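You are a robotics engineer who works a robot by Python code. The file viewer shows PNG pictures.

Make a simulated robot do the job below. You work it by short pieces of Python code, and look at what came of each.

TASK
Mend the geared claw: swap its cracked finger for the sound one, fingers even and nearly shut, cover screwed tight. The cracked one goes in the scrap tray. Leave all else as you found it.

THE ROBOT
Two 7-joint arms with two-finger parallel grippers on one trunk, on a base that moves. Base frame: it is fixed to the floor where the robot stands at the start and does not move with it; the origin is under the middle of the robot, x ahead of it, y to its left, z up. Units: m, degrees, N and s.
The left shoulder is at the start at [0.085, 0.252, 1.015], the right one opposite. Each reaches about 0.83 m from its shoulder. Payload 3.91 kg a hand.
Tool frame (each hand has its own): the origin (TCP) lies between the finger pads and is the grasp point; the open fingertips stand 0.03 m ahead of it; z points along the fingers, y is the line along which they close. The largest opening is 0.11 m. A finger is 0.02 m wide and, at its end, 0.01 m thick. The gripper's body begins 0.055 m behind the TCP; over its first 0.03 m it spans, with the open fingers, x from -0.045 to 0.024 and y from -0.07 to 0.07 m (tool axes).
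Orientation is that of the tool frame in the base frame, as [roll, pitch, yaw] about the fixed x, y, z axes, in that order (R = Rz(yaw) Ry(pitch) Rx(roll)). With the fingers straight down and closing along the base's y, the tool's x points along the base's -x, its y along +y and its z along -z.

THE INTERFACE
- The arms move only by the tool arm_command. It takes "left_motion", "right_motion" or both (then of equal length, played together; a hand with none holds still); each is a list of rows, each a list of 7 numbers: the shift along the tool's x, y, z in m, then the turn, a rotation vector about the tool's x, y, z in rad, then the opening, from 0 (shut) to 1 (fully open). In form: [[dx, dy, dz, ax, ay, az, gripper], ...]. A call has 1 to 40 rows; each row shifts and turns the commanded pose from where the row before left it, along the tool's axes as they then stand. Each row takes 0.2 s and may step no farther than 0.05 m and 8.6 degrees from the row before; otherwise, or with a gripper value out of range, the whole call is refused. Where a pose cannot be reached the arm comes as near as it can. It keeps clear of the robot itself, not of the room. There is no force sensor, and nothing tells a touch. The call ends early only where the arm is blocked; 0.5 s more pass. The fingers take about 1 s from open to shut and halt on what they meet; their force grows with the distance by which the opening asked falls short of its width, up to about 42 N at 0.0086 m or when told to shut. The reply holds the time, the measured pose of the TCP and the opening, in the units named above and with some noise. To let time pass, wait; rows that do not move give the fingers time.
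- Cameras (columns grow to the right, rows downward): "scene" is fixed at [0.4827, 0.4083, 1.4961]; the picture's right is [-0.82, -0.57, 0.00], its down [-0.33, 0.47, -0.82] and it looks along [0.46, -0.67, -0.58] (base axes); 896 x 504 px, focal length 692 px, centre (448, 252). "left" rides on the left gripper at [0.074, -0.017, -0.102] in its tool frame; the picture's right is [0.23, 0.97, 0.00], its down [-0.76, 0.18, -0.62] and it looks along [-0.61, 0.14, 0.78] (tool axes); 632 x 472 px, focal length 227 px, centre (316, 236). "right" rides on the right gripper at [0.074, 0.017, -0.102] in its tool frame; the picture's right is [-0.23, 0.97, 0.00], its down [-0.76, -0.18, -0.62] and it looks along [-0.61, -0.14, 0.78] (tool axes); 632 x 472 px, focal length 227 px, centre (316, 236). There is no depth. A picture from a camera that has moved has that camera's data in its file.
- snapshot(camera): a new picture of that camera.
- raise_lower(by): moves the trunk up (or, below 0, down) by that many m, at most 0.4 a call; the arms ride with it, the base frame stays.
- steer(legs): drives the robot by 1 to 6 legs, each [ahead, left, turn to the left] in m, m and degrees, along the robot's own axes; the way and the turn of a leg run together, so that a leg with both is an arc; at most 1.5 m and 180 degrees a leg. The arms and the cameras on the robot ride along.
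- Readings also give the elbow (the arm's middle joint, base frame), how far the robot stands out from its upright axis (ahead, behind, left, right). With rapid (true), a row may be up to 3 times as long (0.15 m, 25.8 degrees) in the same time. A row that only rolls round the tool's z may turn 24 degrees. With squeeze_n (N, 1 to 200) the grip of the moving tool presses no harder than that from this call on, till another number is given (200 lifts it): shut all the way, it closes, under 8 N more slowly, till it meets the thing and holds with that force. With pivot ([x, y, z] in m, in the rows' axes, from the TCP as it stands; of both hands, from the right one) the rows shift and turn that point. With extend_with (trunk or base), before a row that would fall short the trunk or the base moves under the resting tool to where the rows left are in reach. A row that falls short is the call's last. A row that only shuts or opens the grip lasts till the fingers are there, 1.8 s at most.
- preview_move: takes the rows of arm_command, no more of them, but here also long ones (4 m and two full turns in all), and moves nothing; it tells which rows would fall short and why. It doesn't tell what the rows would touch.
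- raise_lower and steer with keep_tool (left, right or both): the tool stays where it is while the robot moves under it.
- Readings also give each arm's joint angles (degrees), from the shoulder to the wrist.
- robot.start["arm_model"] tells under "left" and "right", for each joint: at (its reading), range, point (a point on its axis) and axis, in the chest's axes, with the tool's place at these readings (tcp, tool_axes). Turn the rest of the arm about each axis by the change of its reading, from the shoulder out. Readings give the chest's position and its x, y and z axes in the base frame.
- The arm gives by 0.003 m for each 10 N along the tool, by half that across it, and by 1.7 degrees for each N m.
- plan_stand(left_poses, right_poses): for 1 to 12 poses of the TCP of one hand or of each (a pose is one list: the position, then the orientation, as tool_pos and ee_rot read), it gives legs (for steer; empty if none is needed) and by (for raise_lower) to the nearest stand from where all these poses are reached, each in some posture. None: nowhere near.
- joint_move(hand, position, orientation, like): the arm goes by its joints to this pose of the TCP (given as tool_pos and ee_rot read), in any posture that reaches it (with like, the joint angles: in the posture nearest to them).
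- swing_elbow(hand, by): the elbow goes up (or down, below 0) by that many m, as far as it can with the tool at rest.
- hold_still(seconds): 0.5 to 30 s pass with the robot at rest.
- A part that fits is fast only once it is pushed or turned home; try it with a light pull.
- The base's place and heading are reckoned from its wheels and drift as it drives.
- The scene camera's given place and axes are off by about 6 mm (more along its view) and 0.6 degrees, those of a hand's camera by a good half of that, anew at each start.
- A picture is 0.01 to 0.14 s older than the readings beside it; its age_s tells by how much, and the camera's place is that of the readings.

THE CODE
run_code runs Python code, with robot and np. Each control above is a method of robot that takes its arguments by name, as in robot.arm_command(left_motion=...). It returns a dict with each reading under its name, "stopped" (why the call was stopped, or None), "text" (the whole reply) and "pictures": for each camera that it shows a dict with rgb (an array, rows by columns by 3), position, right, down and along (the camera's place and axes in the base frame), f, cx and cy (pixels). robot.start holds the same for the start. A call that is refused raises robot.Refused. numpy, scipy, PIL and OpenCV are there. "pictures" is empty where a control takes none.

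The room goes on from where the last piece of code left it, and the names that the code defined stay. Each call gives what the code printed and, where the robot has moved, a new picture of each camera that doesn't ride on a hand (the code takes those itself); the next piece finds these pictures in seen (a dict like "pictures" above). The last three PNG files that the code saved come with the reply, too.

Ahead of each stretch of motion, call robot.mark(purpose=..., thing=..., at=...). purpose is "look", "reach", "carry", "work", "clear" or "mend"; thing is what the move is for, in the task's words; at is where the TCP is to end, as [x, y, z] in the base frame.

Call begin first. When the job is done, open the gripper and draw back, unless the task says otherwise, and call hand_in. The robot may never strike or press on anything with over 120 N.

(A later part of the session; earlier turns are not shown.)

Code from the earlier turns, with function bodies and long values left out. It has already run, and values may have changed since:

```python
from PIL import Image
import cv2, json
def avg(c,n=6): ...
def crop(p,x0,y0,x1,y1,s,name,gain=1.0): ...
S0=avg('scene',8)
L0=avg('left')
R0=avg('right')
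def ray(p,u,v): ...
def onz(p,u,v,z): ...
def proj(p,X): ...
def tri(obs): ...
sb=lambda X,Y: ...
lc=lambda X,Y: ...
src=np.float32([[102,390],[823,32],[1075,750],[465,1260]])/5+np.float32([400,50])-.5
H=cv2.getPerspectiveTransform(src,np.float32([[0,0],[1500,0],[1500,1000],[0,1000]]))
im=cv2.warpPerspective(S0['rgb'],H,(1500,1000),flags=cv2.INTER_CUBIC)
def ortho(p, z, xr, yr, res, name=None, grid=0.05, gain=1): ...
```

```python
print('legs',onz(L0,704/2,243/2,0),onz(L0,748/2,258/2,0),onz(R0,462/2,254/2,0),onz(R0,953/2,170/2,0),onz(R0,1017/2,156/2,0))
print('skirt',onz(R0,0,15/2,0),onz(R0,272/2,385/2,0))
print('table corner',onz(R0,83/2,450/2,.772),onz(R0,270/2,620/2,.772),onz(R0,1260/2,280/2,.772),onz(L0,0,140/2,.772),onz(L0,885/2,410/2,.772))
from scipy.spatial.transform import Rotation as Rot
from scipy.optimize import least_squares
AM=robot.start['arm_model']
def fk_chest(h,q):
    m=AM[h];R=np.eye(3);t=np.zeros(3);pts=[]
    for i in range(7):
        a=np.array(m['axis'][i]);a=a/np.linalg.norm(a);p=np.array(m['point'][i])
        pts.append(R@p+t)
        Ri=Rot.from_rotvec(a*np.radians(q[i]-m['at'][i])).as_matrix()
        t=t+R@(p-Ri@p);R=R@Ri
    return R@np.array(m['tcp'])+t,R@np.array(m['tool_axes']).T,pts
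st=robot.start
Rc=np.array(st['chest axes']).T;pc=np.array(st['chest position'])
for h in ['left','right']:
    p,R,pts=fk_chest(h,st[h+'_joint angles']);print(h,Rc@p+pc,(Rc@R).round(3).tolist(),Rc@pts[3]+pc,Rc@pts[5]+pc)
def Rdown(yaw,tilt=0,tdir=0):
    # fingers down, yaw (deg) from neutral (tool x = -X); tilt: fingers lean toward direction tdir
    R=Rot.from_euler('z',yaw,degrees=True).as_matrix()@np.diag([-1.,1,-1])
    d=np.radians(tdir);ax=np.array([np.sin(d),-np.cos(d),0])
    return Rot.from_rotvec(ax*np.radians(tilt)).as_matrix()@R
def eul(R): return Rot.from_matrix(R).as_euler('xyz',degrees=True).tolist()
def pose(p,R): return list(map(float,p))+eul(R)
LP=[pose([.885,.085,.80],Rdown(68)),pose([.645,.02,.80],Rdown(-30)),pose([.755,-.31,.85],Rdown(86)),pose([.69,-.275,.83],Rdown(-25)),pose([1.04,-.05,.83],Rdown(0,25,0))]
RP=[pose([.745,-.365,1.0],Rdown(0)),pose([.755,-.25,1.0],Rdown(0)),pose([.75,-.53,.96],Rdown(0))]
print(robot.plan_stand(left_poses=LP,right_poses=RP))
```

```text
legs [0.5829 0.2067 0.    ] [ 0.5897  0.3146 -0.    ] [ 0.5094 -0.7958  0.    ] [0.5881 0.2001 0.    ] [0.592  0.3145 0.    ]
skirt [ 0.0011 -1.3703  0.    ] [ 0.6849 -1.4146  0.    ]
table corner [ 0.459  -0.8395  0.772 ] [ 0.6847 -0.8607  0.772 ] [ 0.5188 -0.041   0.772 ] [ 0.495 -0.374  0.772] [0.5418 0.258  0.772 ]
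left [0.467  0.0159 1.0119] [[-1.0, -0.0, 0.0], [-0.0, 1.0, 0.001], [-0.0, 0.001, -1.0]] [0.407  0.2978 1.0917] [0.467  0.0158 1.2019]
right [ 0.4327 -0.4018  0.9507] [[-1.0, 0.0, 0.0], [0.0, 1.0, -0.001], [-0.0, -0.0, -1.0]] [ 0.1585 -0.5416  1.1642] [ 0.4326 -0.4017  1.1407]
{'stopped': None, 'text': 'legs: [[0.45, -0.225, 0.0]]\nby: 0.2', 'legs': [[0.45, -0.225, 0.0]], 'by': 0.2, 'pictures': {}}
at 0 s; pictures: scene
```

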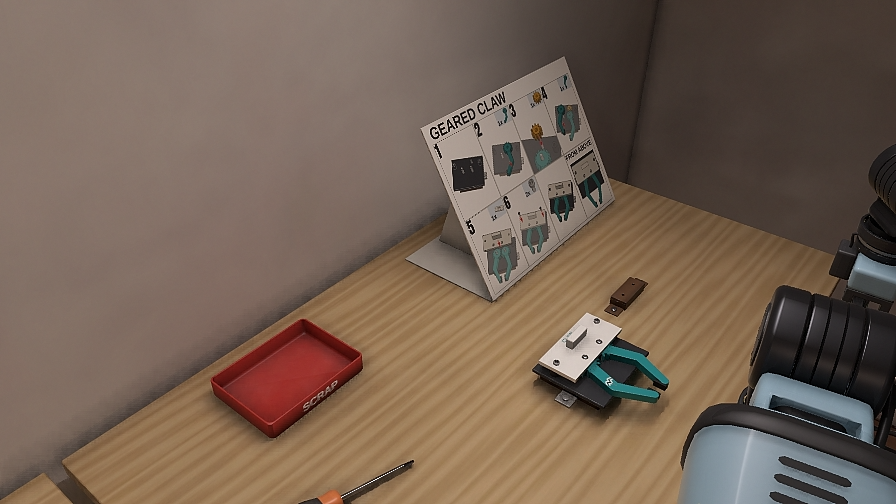

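```python
def rot_np(a,th):
    K=np.array([[0,-a[2],a[1]],[a[2],0,-a[0]],[-a[1],a[0],0]]);return np.eye(3)+np.sin(th)*K+(1-np.cos(th))*K@K
AX={h:[np.array(a)/np.linalg.norm(a) for a in AM[h]['axis']] for h in AM}
PT={h:[np.array(a) for a in AM[h]['point']] for h in AM}
def fkJ(h,q):
    m=AM[h];R=np.eye(3);t=np.zeros(3);pts=[];axs=[]
    for i in range(7):
        a=AX[h][i];p=PT[h][i];pts.append(R@p+t);axs.append(R@a)
        Ri=rot_np(a,np.radians(q[i]-m['at'][i]));t=t+R@(p-Ri@p);R=R@Ri
    P=R@np.array(m['tcp'])+t;RR=R@np.array(m['tool_axes']).T
    J=np.array([np.r_[np.cross(a,P-p),a] for a,p in zip(axs,pts)]).T
    return P,RR,pts,J
def ik(h,p,R,chest,q0,it=80,k=0.3):
    pc,Rc=chest;pt=Rc.T@(np.array(p)-pc);Rt=Rc.T@R
    rg=np.array(AM[h]['range']);mid=rg.mean(1);hw=(rg[:,1]-rg[:,0])/2;q=np.array(q0,float)
    for i in range(it):
        P,RR,pts,J=fkJ(h,q)
        e=np.r_[pt-P,Rot.from_matrix(Rt@RR.T).as_rotvec()*0.3];J[3:]*=0.3
        Ji=J.T@np.linalg.inv(J@J.T+1e-4*np.eye(6))
        g=-k*((q-mid)/hw)**3*(i<it-10)
        N=np.eye(7)-np.linalg.pinv(J)@J
        dq=Ji@e+N@g*0.5;n=np.abs(dq).max()
        if n>.3:dq*=.3/n
        q=np.clip(q+np.degrees(dq),rg[:,0],rg[:,1])
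    return q,np.linalg.norm(e),np.minimum(q-rg[:,0],rg[:,1]-q).min(),Rc@pts[3]+pc
def chest_at(x,y,hd):
    Rz=Rot.from_euler('z',hd,degrees=True).as_matrix()
    return Rz@(pc-np.array([.004,-.001,0]))+np.array([x,y,0]),Rz@Rc
def Rhor(yaw): return Rdown(yaw,90,yaw)
LT=[('sd',[.885,.085,.80],Rdown(68)),('hand',[.78,-.2,.95],Rhor(-40)),('spare',[.645,.02,.80],Rdown(-30)),('spare2',[.645,.02,.80],Rdown(-120)),('cover',[.755,-.31,.85],Rdown(-94)),('fing',[.69,-.275,.83],Rdown(-25)),('fing2',[.69,-.275,.83],Rdown(60)),('tray',[1.04,-.05,.83],Rdown(0,25,-15))]
RT=[('s1',[.745,-.365,1.0],Rdown(0)),('s2',[.755,-.25,1.0],Rdown(0)),('h',[.75,-.53,.96],Rdown(0)),('hand',[.78,-.2,1.08],Rdown(0))]
for b in [(.2,-.15,-15),(.25,-.2,-4),(.25,-.15,-4),(.25,-.2,-12),(.3,-.2,-4)]:
    ch=chest_at(*b);print(b)
    for h,T in [('left',LT),('right',RT)]:
        for n,p,R in T:
            q,e,mg,el=ik(h,p,R,ch,st[h+'_joint angles'])
            print('  ',h,n,q.round(0),'err %.3f mg %.0f'%(e,mg),el.round(2))
```

```text
(0.2, -0.15, -15)
   left sd [118.  52. -83.  76. -94.  90. -74.] err 0.000 mg 25 [0.63 0.25 0.99]
   left hand [  60.   17.  -26.  128. -164.   53. -159.] err 0.048 mg 0 [0.52 0.12 0.74]
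   left spare [ 109.   67.  -77.  134.  -96.   93. -129.] err 0.000 mg 10 [0.57 0.32 0.98]
   left spare2 [ 120.   67.  -90.  134.  -94.   88. -172.] err 0.243 mg 0 [0.57 0.32 1.  ]
   left cover [ 127.    5.  -88.   68.  -89.   92. -172.] err 0.122 mg 0 [ 0.67 -0.01  1.03]
   left fing [ 128.   13.  -93.   91.  -87.   88. -112.] err 0.000 mg 27 [0.67 0.03 1.03]
   left fing2 [128.  13. -93.  91. -87.  87. -27.] err 0.000 mg 28 [0.67 0.03 1.03]
   left tray [ 123.   23.  -87.   36.  -99.   65. -151.] err 0.000 mg 21 [0.68 0.09 1.01]
   right s1 [-32. 147.  83.  76. 112. -96.  44.] err 0.160 mg 0 [ 0.44 -0.63  1.13]
   right s2 [-32. 147.  85.  77. 113. -92.  56.] err 0.272 mg 0 [ 0.44 -0.63  1.13]
   right h [-32. 147.  72.  68. 111. -92.  22.] err 0.044 mg 0 [ 0.44 -0.64  1.12]
   right hand [-26. 147.  86.  67. 119. -96.  56.] err 0.359 mg 0 [ 0.42 -0.63  1.16]
(0.25, -0.2, -4)
   left sd [120.  45. -87.  77. -93.  89. -76.] err 0.000 mg 26 [0.62 0.24 1.  ]
   left hand [  62.   18.  -34.  131. -164.   52. -157.] err 0.031 mg 0 [0.53 0.12 0.74]
   left spare [ 112.   62.  -81.  135.  -96.   93. -133.] err 0.000 mg 9 [0.55 0.31 0.98]
   left spare2 [ 124.   62.  -95.  135.  -94.   87. -172.] err 0.263 mg 0 [0.55 0.31 1.01]
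   left cover [ 127.   -1.  -88.   76.  -89.   92. -172.] err 0.110 mg 0 [ 0.68 -0.01  1.03]
   left fing [ 129.    7.  -93.   97.  -87.   87. -111.] err 0.000 mg 28 [0.68 0.03 1.04]
   left fing2 [129.   7. -94.  97. -86.  86. -26.] err 0.000 mg 29 [0.68 0.03 1.04]
   left tray [ 123.   17.  -88.   42.  -99.   65. -150.] err 0.000 mg 22 [0.68 0.09 1.01]
   right s1 [-21. 147.  74.  96. 119. -89.  58.] err 0.029 mg 0 [ 0.55 -0.63  1.17]
   right s2 [-29. 147.  85.  89. 115. -92.  70.] err 0.162 mg 0 [ 0.57 -0.63  1.14]
   right h [-13. 133.  54.  99. 117. -84.  37.] err 0.000 mg 14 [ 0.49 -0.69  1.17]
   right hand [-23. 147.  86.  76. 121. -97.  67.] err 0.255 mg 0 [ 0.55 -0.63  1.17]
(0.25, -0.15, -4)
   left sd [121.  40. -88.  77. -93.  89. -70.] err 0.000 mg 26 [0.64 0.27 1.  ]
   left hand [  63.    8.  -38.  127. -164.   55. -159.] err 0.070 mg 0 [0.53 0.12 0.74]
   left spare [ 117.   52.  -87.  134.  -95.   91. -124.] err 0.000 mg 10 [0.59 0.32 0.99]
   left spare2 [ 128.   52.  -99.  134.  -93.   84. -172.] err 0.219 mg 0 [0.59 0.32 1.02]
   left cover [ 127.  -11.  -88.   64.  -89.   92. -172.] err 0.125 mg 0 [ 0.66 -0.02  1.03]
   left fing [ 129.   -2.  -94.   87.  -86.   86. -112.] err 0.000 mg 21 [0.68 0.03 1.04]
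   left fing2 [129.  -2. -94.  87. -85.  86. -27.] err 0.000 mg 21 [0.68 0.03 1.04]
   left tray [ 123.   10.  -89.   36.  -98.   65. -148.] err 0.000 mg 24 [0.68 0.1  1.01]
   right s1 [-15. 145.  66.  97. 122. -87.  51.] err 0.000 mg 2 [ 0.53 -0.59  1.19]
   right s2 [-27. 147.  82.  91. 116. -92.  65.] err 0.105 mg 0 [ 0.56 -0.58  1.15]
   right h [-10. 129.  50.  96. 116. -85.  30.] err 0.000 mg 18 [ 0.47 -0.66  1.16]
   right hand [-23. 147.  85.  77. 121. -99.  62.] err 0.202 mg 0 [ 0.55 -0.58  1.17]
(0.25, -0.2, -12)
   left sd [115.  59. -80.  87. -95.  91. -73.] err 0.000 mg 24 [0.63 0.26 0.99]
   left hand [  54.   21.  -24.  139. -164.   55. -160.] err 0.031 mg 0 [0.53 0.11 0.73]
   left spare [ 101.   75.  -70.  142.  -96.   93. -132.] err 0.000 mg 2 [0.55 0.31 0.98]
   left spare2 [ 113.   75.  -83.  142.  -96.   90. -172.] err 0.257 mg 0 [0.56 0.32 0.99]
   left cover [ 127.   11.  -88.   87.  -89.   92. -172.] err 0.074 mg 0 [ 0.71 -0.    1.03]
   left fing [ 128.   17.  -93.  106.  -88.   87. -105.] err 0.000 mg 28 [0.72 0.03 1.03]
   left fing2 [128.  17. -93. 106. -87.  87. -20.] err 0.000 mg 28 [0.72 0.03 1.03]
   left tray [ 122.   35.  -87.   60. -103.   67. -141.] err 0.000 mg 31 [0.7  0.13 1.  ]
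   right s1 [-28. 147.  83.  89. 115. -92.  56.] err 0.117 mg 0 [ 0.5  -0.67  1.15]
   right s2 [-29. 147.  86.  87. 116. -90.  67.] err 0.245 mg 0 [ 0.51 -0.67  1.14]
   right h [-21. 144.  63.  90. 117. -85.  34.] err 0.000 mg 3 [ 0.48 -0.68  1.16]
   right hand [-23. 147.  87.  76. 122. -94.  65.] err 0.330 mg 0 [ 0.49 -0.67  1.17]
(0.3, -0.2, -4)
   left sd [118.  52. -84.  92. -94.  90. -68.] err 0.000 mg 25 [0.64 0.27 0.99]
   left hand [  54.   12.  -32.  141. -164.   59. -164.] err 0.050 mg 0 [0.53 0.09 0.71]
   left spare [ 110.   64.  -80.  144.  -97.   93. -126.] err 0.009 mg 0 [0.58 0.32 0.98]
   left spare2 [ 124.   65.  -95.  144.  -95.   87. -172.] err 0.233 mg 0 [0.59 0.32 1.01]
   left cover [ 127.    1.  -88.   87.  -88.   92. -172.] err 0.060 mg 0 [ 0.73 -0.    1.03]
   left fing [ 129.    6.  -93.  106.  -87.   86. -102.] err 0.000 mg 29 [0.73 0.03 1.04]
   left fing2 [130.   6. -94. 106. -86.  86. -17.] err 0.000 mg 29 [0.73 0.03 1.04]
   left tray [ 123.   28.  -89.   66. -104.   67. -135.] err 0.000 mg 37 [0.71 0.15 1.01]
   right s1 [-14. 147.  70. 107. 124. -85.  63.] err 0.004 mg 0 [ 0.58 -0.63  1.2 ]
   right s2 [-26. 147.  84.  99. 118. -89.  76.] err 0.131 mg 0 [ 0.61 -0.63  1.16]
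   right h [ -5. 128.  50. 110. 117. -83.  42.] err 0.000 mg 19 [ 0.5  -0.71  1.17]
   right hand [-20. 147.  86.  85. 125. -95.  72.] err 0.220 mg 0 [ 0.59 -0.63  1.19]
at 0 s; pictures: none, as the robot has not moved
```

```python
rng=np.random.default_rng(0)
def ikall(h,p,R,ch,n=25):
    rg=np.array(AM[h]['range']);out=[]
    for i in range(n):
        q,e,mg,el=ik(h,p,R,ch,rng.uniform(rg[:,0],rg[:,1]),it=70)
        if e<.002 and not any(np.abs(q-o[0]).max()<25 for o in out): out.append((q,mg,el))
    return sorted(out,key=lambda o:-o[1])
ch=chest_at(.25,-.2,-4)
for n,p,R in RT:
    print(n)
    for q,mg,el in ikall('right',p,R,ch): print('   ',q.round(0),round(mg),el.round(2))
for n,p,R in [('handB',[.78,-.2,.95],Rhor(-40)),('handA',[.78,-.2,.95],Rhor(-40)@np.diag([-1,-1,1])),('handA70',[.72,-.25,.95],Rhor(-70)@np.diag([-1,-1,1])),('handB70',[.72,-.25,.95],Rhor(-70))]:
    print(n)
    for q,mg,el in ikall('left',p,R,ch): print('   ',q.round(0),round(mg),el.round(2))
```

```text
s1
    [ 141.   30.  -82.   96.  -74.  105. -116.] 10 [ 0.59 -0.62  1.1 ]
    [ 138.   30.  -77.   96.  104. -108.   65.] 7 [ 0.6  -0.62  1.09]
s2
    [ 143.   13.  -84.   84.  -73.  101. -110.] 14 [ 0.62 -0.52  1.12]
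    [ 139.   12.  -78.   84.  102. -106.   71.] 9 [ 0.63 -0.52  1.1 ]
h
    [-13. 133.  54.  99. 117. -84.  37.] 14 [ 0.49 -0.69  1.17]
    [ -11.  134.   52.   99.  -62.   83. -143.] 13 [ 0.49 -0.69  1.17]
    [ 134.   52.  -79.   99.  -81.  107. -135.] 8 [ 0.52 -0.71  1.06]
    [ 130.   51.  -74.   99.   97. -109.   45.] 6 [ 0.52 -0.71  1.05]
hand
    [ 151.   -2.  -83.   58.  -71.  108. -120.] 7 [ 0.61 -0.44  1.16]
    [ 146.   -3.  -74.   58.  101. -113.   62.] 2 [ 0.62 -0.43  1.14]
handB
    [ 85.  36. -60. 131.  -3. -50.  60.] 13 [0.59 0.21 0.84]
    [ 68.  25. -42. 131.   7. -51.  35.] 13 [0.55 0.16 0.77]
    [-44. 142.  65. 131. -18. -58. 113.] 5 [0.64 0.21 1.06]
    [  47.  -18.  -12.  131. -159.   64.  155.] 5 [ 0.43 -0.07  0.71]
handA
    [104.  42. -81. 131. -10. -52. -98.] 13 [0.61 0.23 0.92]
    [  70.   27.  -44.  131.    5.  -50. -141.] 13 [0.55 0.17 0.78]
    [ 47. -17. -13. 131.  21. -64. 157.] 6 [ 0.44 -0.06  0.71]
    [-37. 145.  57. 131. -20. -61. -59.] 2 [0.64 0.2  1.09]
    [  55.    6.  -25.  131. -164.   56.    5.] 0 [0.49 0.06 0.71]
handA70
    [  66.   22.  -36.  128. -126.   42.   -3.] 16 [0.54 0.14 0.76]
    [112.  43. -89. 128. -14. -19. -88.] 16 [0.62 0.23 0.96]
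    [ 54.  -1. -19. 128.  55. -64. 157.] 15 [0.48 0.02 0.71]
    [ 122.   43. -100.  128.  150.   22.  112.] 14 [0.63 0.23 1.  ]
    [-42. 141.  62. 128. 133.  30. 137.] 6 [0.63 0.21 1.06]
    [-37. 144.  57. 128. -50. -34. -37.] 3 [0.63 0.2  1.09]
handB70
    [ 85.  37. -59. 128.  38. -25.  27.] 16 [0.59 0.21 0.85]
    [ 68.  24. -38. 128.  53. -40.  -1.] 16 [0.55 0.15 0.77]
    [ 129.   41. -108.  128.  141.   25.  -55.] 16 [0.63 0.23 1.03]
    [  89.   39.  -63.  128. -148.   22. -145.] 16 [0.59 0.22 0.87]
    [  55.    1.  -20.  128. -125.   63.  158.] 14 [0.49 0.03 0.71]
    [-53. 138.  75. 128. -36. -24. 121.] 9 [0.63 0.23 1.02]
    [-33. 146.  52. 128. 128.  37. -32.] 1 [0.63 0.19 1.11]
at 0 s; pictures: none, as the robot has not moved
```

```python
robot.mark(purpose='reach',thing='screwdriver',at=[0.885,0.085,0.80])
r=robot.raise_lower(by=0.11)
print(r['text']);ST=r
L1=avg('left',4);R1=avg('right',4)
crop(L1,0,100,632,400,2,'a.png');crop(R1,0,100,632,400,2,'b.png')
```

```text
time: 2.0
left_tool_pos: [0.4665, 0.0155, 1.1204]
left_ee_rot: [179.9, 0.3, 180.0]
left_gripper_width: 0.1103
left_joint angles: [126.4, 10.6, -67.1, 88.4, -82.1, 114.4, -98.9]
left_elbow: [0.3933, 0.2871, 1.1822]
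right_tool_pos: [0.4338, -0.402, 1.059]
right_ee_rot: [180.0, 0.1, -180.0]
right_gripper_width: 0.11
right_joint angles: [8.9, 121.5, 23.0, 110.3, 118.1, -80.6, 29.6]
right_elbow: [0.1555, -0.5291, 1.2858]
trunk travel left (down, up): [-0.385, 0.129]
robot x, y, heading: [0.0041, -0.001, -0.1]
stands out: [0.514, 0.296, 0.356, 0.61]
chest position: [0.0497, 0.0, 1.1292]
chest axes: [[0.8818, 0.0001, -0.4717], [0.0, 1.0, 0.0001], [0.4717, -0.0001, 0.8818]]
at 2 s; pictures: scene, a.png, b.png
```

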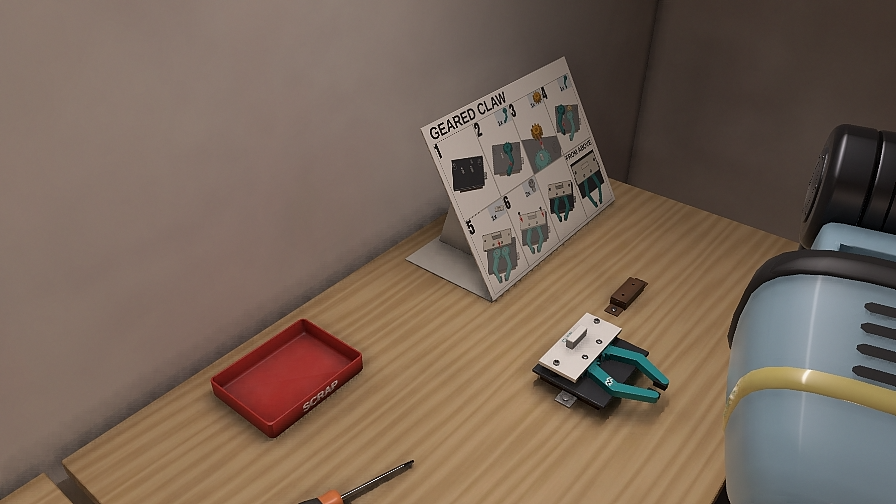

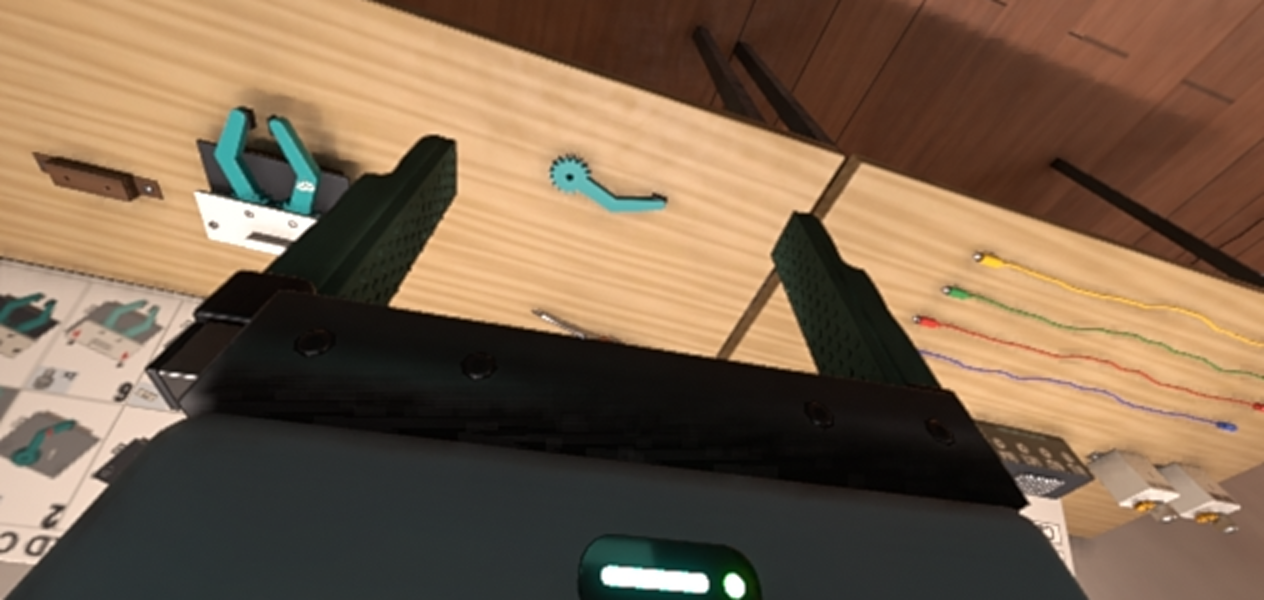

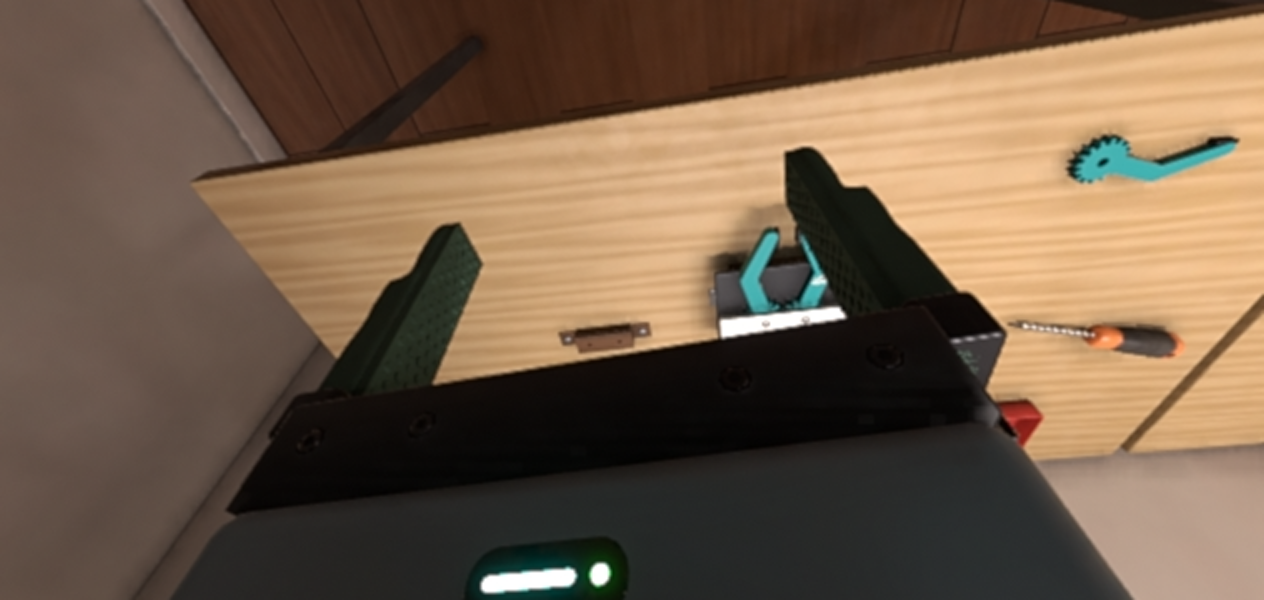

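```python
pc=np.array(ST['chest position']);Rc=np.array(ST['chest axes']).T
print('sd end',onz(R1,1183/2,100+346/2,.786),'neck',onz(R1,1088/2,100+335/2,.783),'tip',onz(R1,1009/2,100+323/2,.776))
LT=[('sd',[.885,.085,.80],Rdown(68)),('hand',[.78,-.2,.93],Rhor(-50)),('spare',[.645,.02,.80],Rdown(-30)),('cover',[.755,-.31,.85],Rdown(86)),('fing',[.69,-.275,.83],Rdown(-25)),('fing2',[.69,-.275,.83],Rdown(60)),('tray',[1.04,-.05,.83],Rdown(0,25,-15))]
RT=[('s1',[.745,-.365,1.0],Rdown(0)),('s2',[.755,-.25,1.0],Rdown(0)),('h',[.75,-.53,.96],Rdown(0)),('hand',[.78,-.2,1.08],Rdown(0))]
for b in [(.27,-.2,-4),(.3,-.2,-4),(.3,-.15,-4),(.3,-.12,0)]:
    ch=chest_at(*b);print(b)
    for h,T,q0 in [('left',LT,ST['left_joint angles']),('right',RT,ST['right_joint angles']),('right',RT,[138,30,-77,96,104,-108,65])]:
        for n,p,R in T:
            q,e,mg,el=ik(h,p,R,ch,q0)
            print('  ',h,n,q.round(0),'err %.3f mg %.0f'%(e,mg),el.round(2))
```

```text
sd end [0.9164 0.1768 0.786 ] neck [0.8725 0.0596 0.783 ] tip [ 0.8373 -0.0325  0.776 ]
(0.27, -0.2, -4)
   left sd [104.  43. -89.  73. -98.  79. -77.] err 0.000 mg 36 [0.62 0.23 1.05]
   left hand [  48.   30.  -43.  119. -164.   21. -159.] err 0.000 mg 0 [0.48 0.19 0.85]
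   left spare [  96.   60.  -92.  131. -112.   82. -133.] err 0.000 mg 13 [0.55 0.31 1.05]
   left cover [114.  -2. -98.  75. -92.  81. -13.] err 0.000 mg 21 [ 0.68 -0.02  1.09]
   left fing [ 113.    5. -101.   95.  -96.   79. -111.] err 0.000 mg 28 [0.68 0.03 1.08]
   left fing2 [ 112.    6. -101.   95.  -97.   79.  -26.] err 0.000 mg 29 [0.68 0.03 1.08]
   left tray [ 108.   14.  -91.   36.  -99.   55. -152.] err 0.000 mg 20 [0.68 0.08 1.06]
   right s1 [-35. 147.  68. 103. 111. -78.  62.] err 0.019 mg 0 [ 0.57 -0.63  1.24]
   right s2 [-47. 147.  83.  96. 104. -85.  74.] err 0.150 mg 0 [ 0.59 -0.63  1.2 ]
   right h [-27. 132.  48. 104. 109. -71.  41.] err 0.000 mg 15 [ 0.51 -0.7   1.24]
   right hand [-39. 147.  84.  86. 112. -90.  72.] err 0.231 mg 0 [ 0.58 -0.63  1.23]
   right s1 [122.  33. -83. 103.  95. -98.  67.] err 0.000 mg 17 [ 0.6  -0.63  1.14]
   right s2 [123.  15. -84.  92.  95. -97.  73.] err 0.000 mg 18 [ 0.64 -0.53  1.15]
   right h [113.  55. -77. 104.  89. -99.  45.] err 0.000 mg 16 [ 0.51 -0.72  1.11]
   right hand [ 131.    3.  -81.   73.   99. -103.   68.] err 0.000 mg 12 [ 0.64 -0.47  1.2 ]
(0.3, -0.2, -4)
   left sd [102.  47. -88.  82. -99.  79. -72.] err 0.000 mg 36 [0.63 0.25 1.05]
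   left hand [  42.   28.  -40.  125. -164.   24. -164.] err 0.000 mg 0 [0.49 0.18 0.83]
   left spare [  93.   62.  -91.  136. -115.   83. -130.] err 0.000 mg 8 [0.57 0.31 1.04]
   left cover [114.  -1. -99.  82. -93.  81.  -7.] err 0.000 mg 22 [ 0.71 -0.01  1.09]
   left fing [ 113.    5. -102.  100.  -97.   79. -105.] err 0.000 mg 28 [0.71 0.03 1.08]
   left fing2 [ 112.    5. -101.  100.  -98.   79.  -20.] err 0.000 mg 28 [0.71 0.03 1.08]
   left tray [ 108.   22.  -93.   54. -104.   56. -140.] err 0.000 mg 32 [0.7  0.12 1.06]
   right s1 [-31. 147.  65. 110. 112. -75.  66.] err 0.007 mg 0 [ 0.59 -0.63  1.26]
   right s2 [-45. 147.  82. 102. 105. -84.  79.] err 0.133 mg 0 [ 0.62 -0.63  1.2 ]
   right h [-23. 129.  45. 111. 108. -70.  44.] err 0.000 mg 18 [ 0.52 -0.71  1.25]
   right hand [-38. 147.  85.  91. 114. -88.  76.] err 0.211 mg 0 [ 0.6  -0.63  1.24]
   right s1 [123.  36. -83. 110.  97. -98.  71.] err 0.000 mg 17 [ 0.62 -0.64  1.15]
   right s2 [124.  17. -85.  99.  97. -96.  79.] err 0.000 mg 19 [ 0.67 -0.54  1.16]
   right h [112.  58. -77. 111.  90. -99.  48.] err 0.000 mg 16 [ 0.53 -0.74  1.1 ]
   right hand [ 131.    5.  -81.   81.  102. -102.   74.] err 0.000 mg 13 [ 0.67 -0.48  1.2 ]
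(0.3, -0.15, -4)
   left sd [104.  42. -90.  83. -99.  79. -66.] err 0.000 mg 36 [0.65 0.28 1.05]
   left hand [  41.   17.  -40.  121. -164.   28. -172.] err 0.005 mg 0 [0.48 0.17 0.81]
   left spare [  99.   51.  -98.  134. -114.   83. -121.] err 0.000 mg 10 [0.61 0.32 1.04]
   left cover [113. -10. -98.  70. -92.  81. -10.] err 0.000 mg 13 [ 0.7  -0.01  1.09]
   left fing [ 113.   -3. -102.   90.  -96.   79. -106.] err 0.000 mg 20 [0.71 0.03 1.08]
   left fing2 [ 112.   -3. -101.   90.  -96.   79.  -21.] err 0.000 mg 20 [0.71 0.03 1.08]
   left tray [ 109.   15.  -95.   49. -104.   56. -137.] err 0.000 mg 35 [0.71 0.13 1.06]
   right s1 [-27. 142.  58. 112. 113. -73.  59.] err 0.000 mg 5 [ 0.57 -0.61  1.27]
   right s2 [-42. 147.  78. 105. 107. -82.  73.] err 0.073 mg 0 [ 0.61 -0.58  1.22]
   right h [-20. 125.  40. 108. 108. -71.  36.] err 0.000 mg 22 [ 0.49 -0.68  1.24]
   right hand [-37. 147.  84.  93. 113. -90.  71.] err 0.152 mg 0 [ 0.6  -0.58  1.24]
   right s1 [121.  43. -82. 112.  96. -99.  66.] err 0.000 mg 16 [ 0.59 -0.63  1.14]
   right s2 [124.  25. -84. 104.  97. -96.  76.] err 0.000 mg 19 [ 0.65 -0.54  1.15]
   right h [109.  64. -73. 108.  89. -99.  40.] err 0.000 mg 16 [ 0.5 -0.7  1.1]
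   right hand [ 131.   14.  -81.   88.  103. -102.   73.] err 0.000 mg 13 [ 0.66 -0.48  1.2 ]
(0.3, -0.12, 0)
   left sd [106.  31. -93.  77. -98.  78. -66.] err 0.000 mg 37 [0.66 0.28 1.06]
   left hand [  45.   10.  -45.  114. -164.   29. -172.] err 0.018 mg 0 [0.48 0.17 0.81]
   left spare [ 105.   40. -102.  129. -111.   81. -118.] err 0.000 mg 15 [0.63 0.32 1.05]
   left cover [112. -22. -98.  54. -92.  82. -17.] err 0.000 mg 1 [ 0.66 -0.02  1.08]
   left fing [ 112.  -13. -101.   79.  -94.   79. -112.] err 0.000 mg 10 [0.68 0.03 1.08]
   left fing2 [ 111.  -13. -101.   79.  -95.   80.  -27.] err 0.000 mg 10 [0.68 0.03 1.08]
   left tray [ 108.    0.  -94.   32. -101.   56. -145.] err 0.000 mg 23 [0.69 0.11 1.06]
   right s1 [-20. 133.  51. 117. 112. -73.  57.] err 0.000 mg 14 [ 0.56 -0.6   1.27]
   right s2 [-32. 147.  66. 110. 112. -75.  70.] err 0.009 mg 0 [ 0.62 -0.53  1.26]
   right h [-10. 116.  30. 109. 106. -73.  32.] err 0.000 mg 31 [ 0.48 -0.66  1.23]
   right hand [-34. 147.  79.  97. 116. -88.  70.] err 0.075 mg 0 [ 0.63 -0.53  1.26]
   right s1 [ 119.   54.  -78.  117.   96. -101.   64.] err 0.000 mg 14 [ 0.58 -0.62  1.13]
   right s2 [123.  35. -83. 110.  97. -97.  76.] err 0.000 mg 18 [ 0.65 -0.54  1.15]
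   right h [ 103.   73.  -67.  109.   89. -100.   35.] err 0.000 mg 15 [ 0.49 -0.68  1.1 ]
   right hand [ 131.   24.  -81.   96.  104. -103.   74.] err 0.000 mg 12 [ 0.67 -0.48  1.2 ]
at 2 s; pictures: none, as the robot has not moved
```

```python
robot.mark(purpose='reach',thing='screwdriver',at=[0.885,0.085,0.80])
r=robot.steer(legs=[[0.275,-0.195,-4]])
print(r['text']);ST=r
L2=avg('left',4);R2=avg('right',4)
crop(L2,0,0,632,400,2,'a.png');crop(R2,0,0,632,400,2,'b.png')
```

```text
time: 4.6
left_tool_pos: [0.7334, -0.2172, 1.1203]
left_ee_rot: [179.9, 0.2, 176.2]
left_gripper_width: 0.1103
left_joint angles: [126.5, 10.5, -67.1, 88.2, -82.1, 114.5, -98.9]
left_elbow: [0.678, 0.0561, 1.1815]
right_tool_pos: [0.6717, -0.6331, 1.0596]
right_ee_rot: [-180.0, 0.2, 176.2]
right_gripper_width: 0.11
right_joint angles: [9.0, 121.4, 22.9, 110.4, 118.0, -80.6, 29.6]
right_elbow: [0.3819, -0.7428, 1.2824]
trunk travel left (down, up): [-0.385, 0.129]
robot x, y, heading: [0.2656, -0.1994, -4.1]
stands out: [0.514, 0.296, 0.355, 0.61]
chest position: [0.3144, -0.2051, 1.1291]
chest axes: [[0.8797, -0.0584, -0.4719], [0.0664, 0.9978, 0.0003], [0.4708, -0.0316, 0.8817]]
at 5 s; pictures: scene, a.png, b.png
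```

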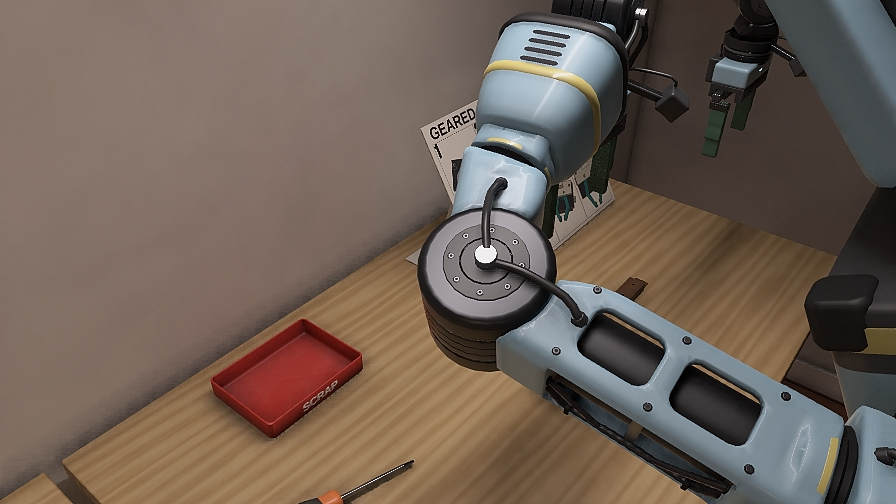

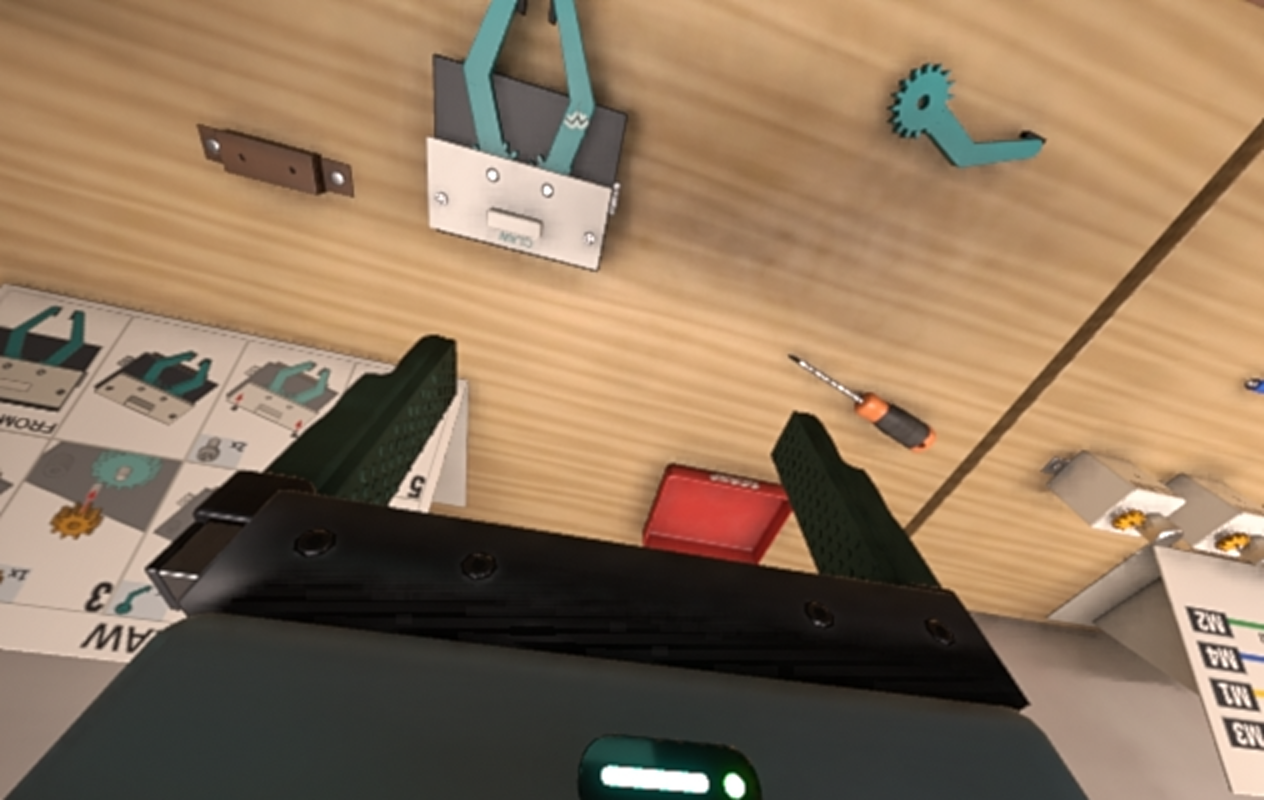

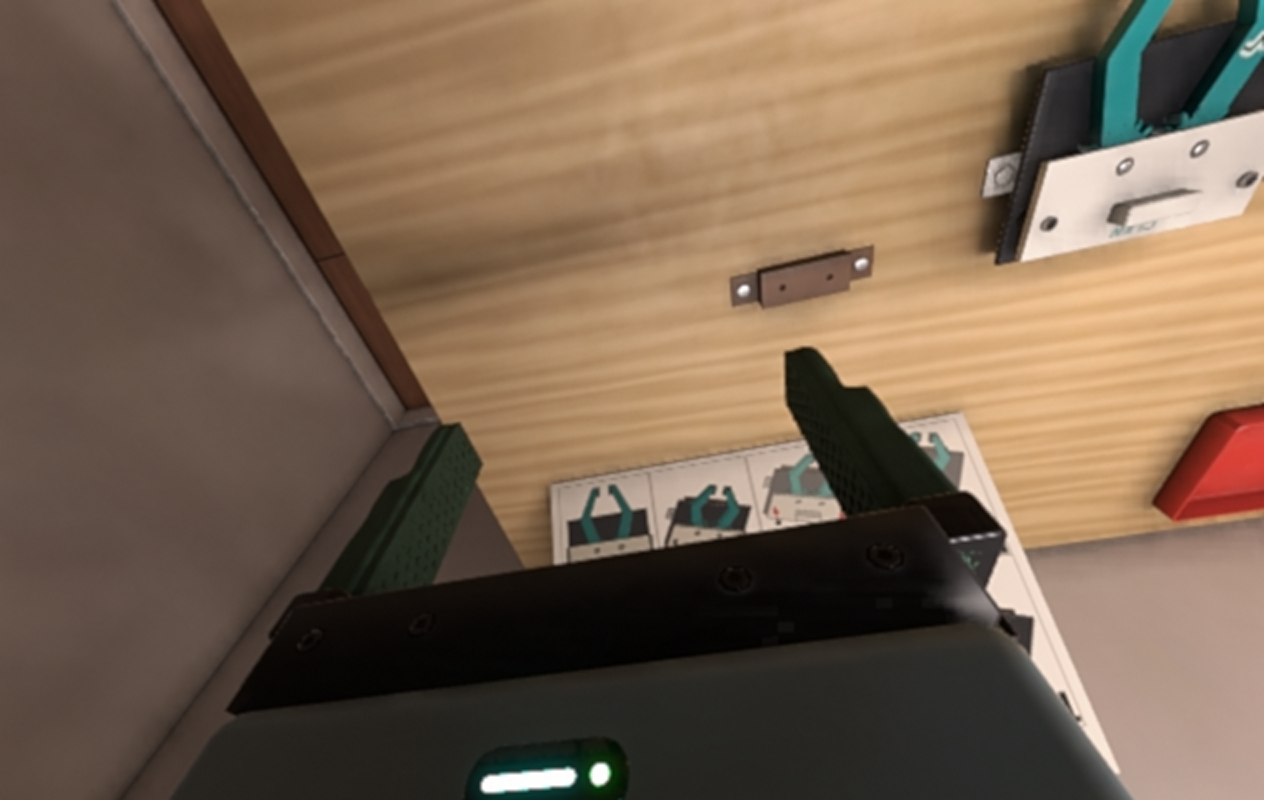

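```python
rs=[robot.snapshot(camera='right') for i in range(8)]
print(rs[0].keys());print(rs[0]['text'])
for r in rs: print(r.get('right_tool_pos'),r.get('right_ee_rot'),r['pictures']['right']['position'],r['pictures']['right']['along'])
crop(L2,200,0,330,145,8,'a.png');crop(R2,480,0,632,145,8,'b.png');crop(L2,385,165,480,235,12,'c.png')
```

```text
dict_keys(['stopped', 'text', 'taken', 'pictures'])
taken
None None [ 0.597  -0.6085  1.1621] [ 0.5971 -0.181  -0.7815]
None None [ 0.597  -0.6085  1.1621] [ 0.5971 -0.181  -0.7815]
None None [ 0.597  -0.6085  1.1621] [ 0.5971 -0.181  -0.7815]
None None [ 0.597  -0.6085  1.1621] [ 0.5971 -0.181  -0.7815]
None None [ 0.597  -0.6085  1.1621] [ 0.5971 -0.181  -0.7815]
None None [ 0.597  -0.6085  1.1621] [ 0.5971 -0.181  -0.7815]
None None [ 0.597  -0.6085  1.1621] [ 0.5971 -0.181  -0.7815]
None None [ 0.597  -0.6085  1.1621] [ 0.5971 -0.181  -0.7815]
at 5 s; pictures: a.png, b.png, c.png
```

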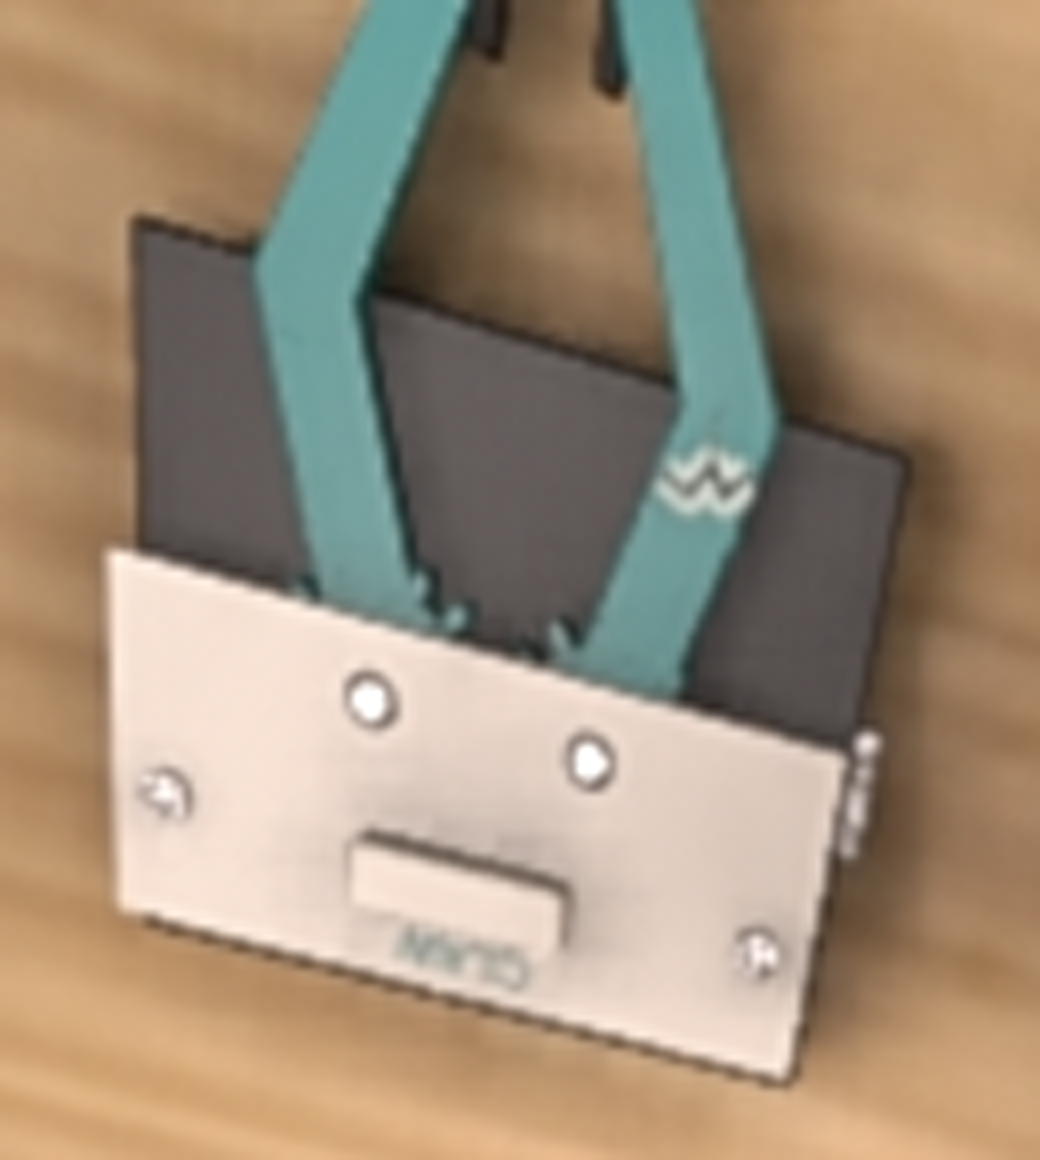

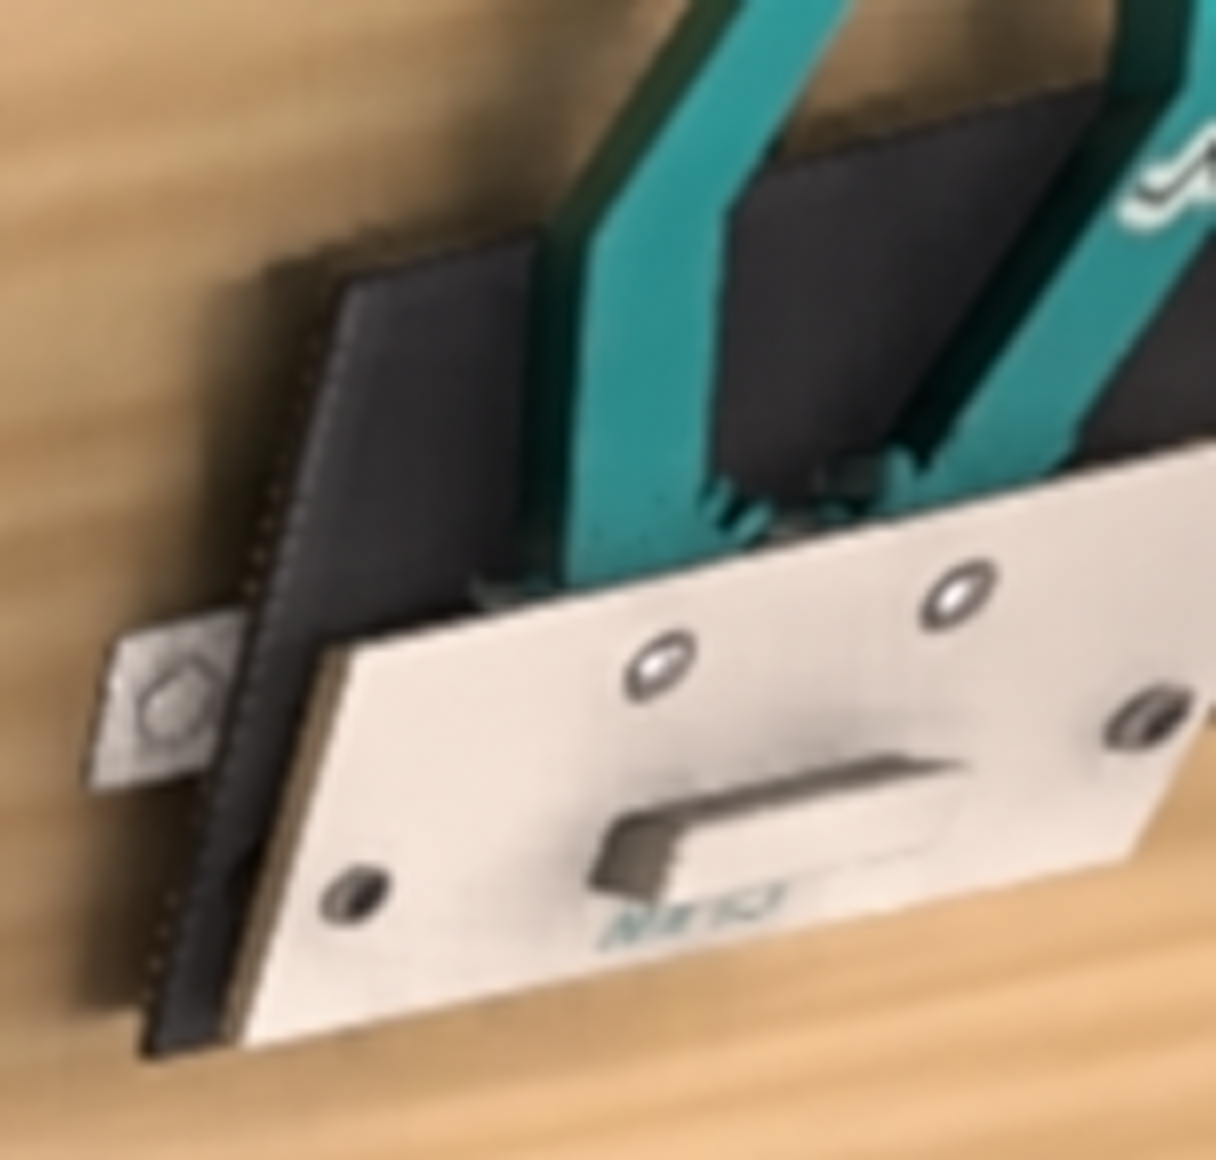

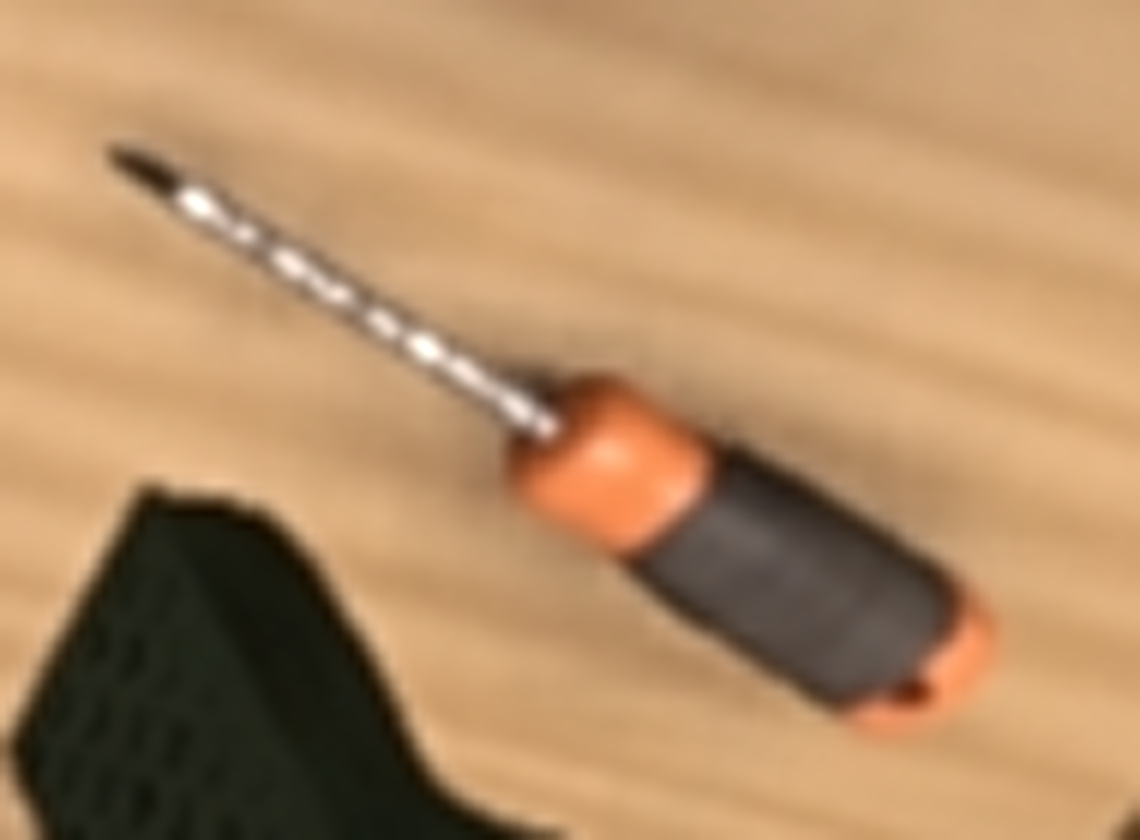

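```python
def T_of(p):
    R=np.array([p['right'],p['down'],p['along']],float).T
    U,_,Vt=np.linalg.svd(R);return np.array(p['position'],float),U@Vt
az=np.radians(13.19);tl=np.radians(38.6)
MT={}
for h,s in [('left',-1),('right',1)]:
    al=np.array([-np.sin(tl)*np.cos(az),-s*np.sin(tl)*np.sin(az),np.cos(tl)]);ri=np.array([-s*np.sin(az),np.cos(az),0]);dn=np.cross(al,ri)
    MT[h]=(np.array([.074,s*.01734,-.1022]),np.array([ri,dn,al]).T)
def tool_from_cam(h,p):
    o,R=T_of(p);Rt=R@MT[h][1].T;return o-Rt@MT[h][0],Rt
for h,p in [('left',L0),('right',R0),('left',L1),('right',R1),('left',L2),('right',R2)]:
    t,R=tool_from_cam(h,p);print(h,t,np.round(eul(R),2))
ortho(L2,.785,(.8,.97),(-.07,.22),.00025,'a.png',.02);
ortho(L2,.82,(.58,.82),(-.42,-.2),.00025,'b.png',.02);
ortho(R2,.82,(.58,.82),(-.42,-.2),.00025,'c.png',.02);
```

```text
left [0.4677 0.0153 1.0115] [-179.93   -0.05  179.95]
right [ 0.4311 -0.4026  0.9508] [180.     0.01 180.  ]
left [0.4673 0.016  1.1202] [179.97   0.21 179.95]
right [ 0.4314 -0.4021  1.0598] [ 180.      0.11 -179.92]
left [ 0.7326 -0.2177  1.1214] [179.84   0.11 176.16]
right [ 0.6697 -0.6305  1.0599] [179.95   0.01 176.26]
at 5 s; pictures: a.png, b.png, c.png
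```

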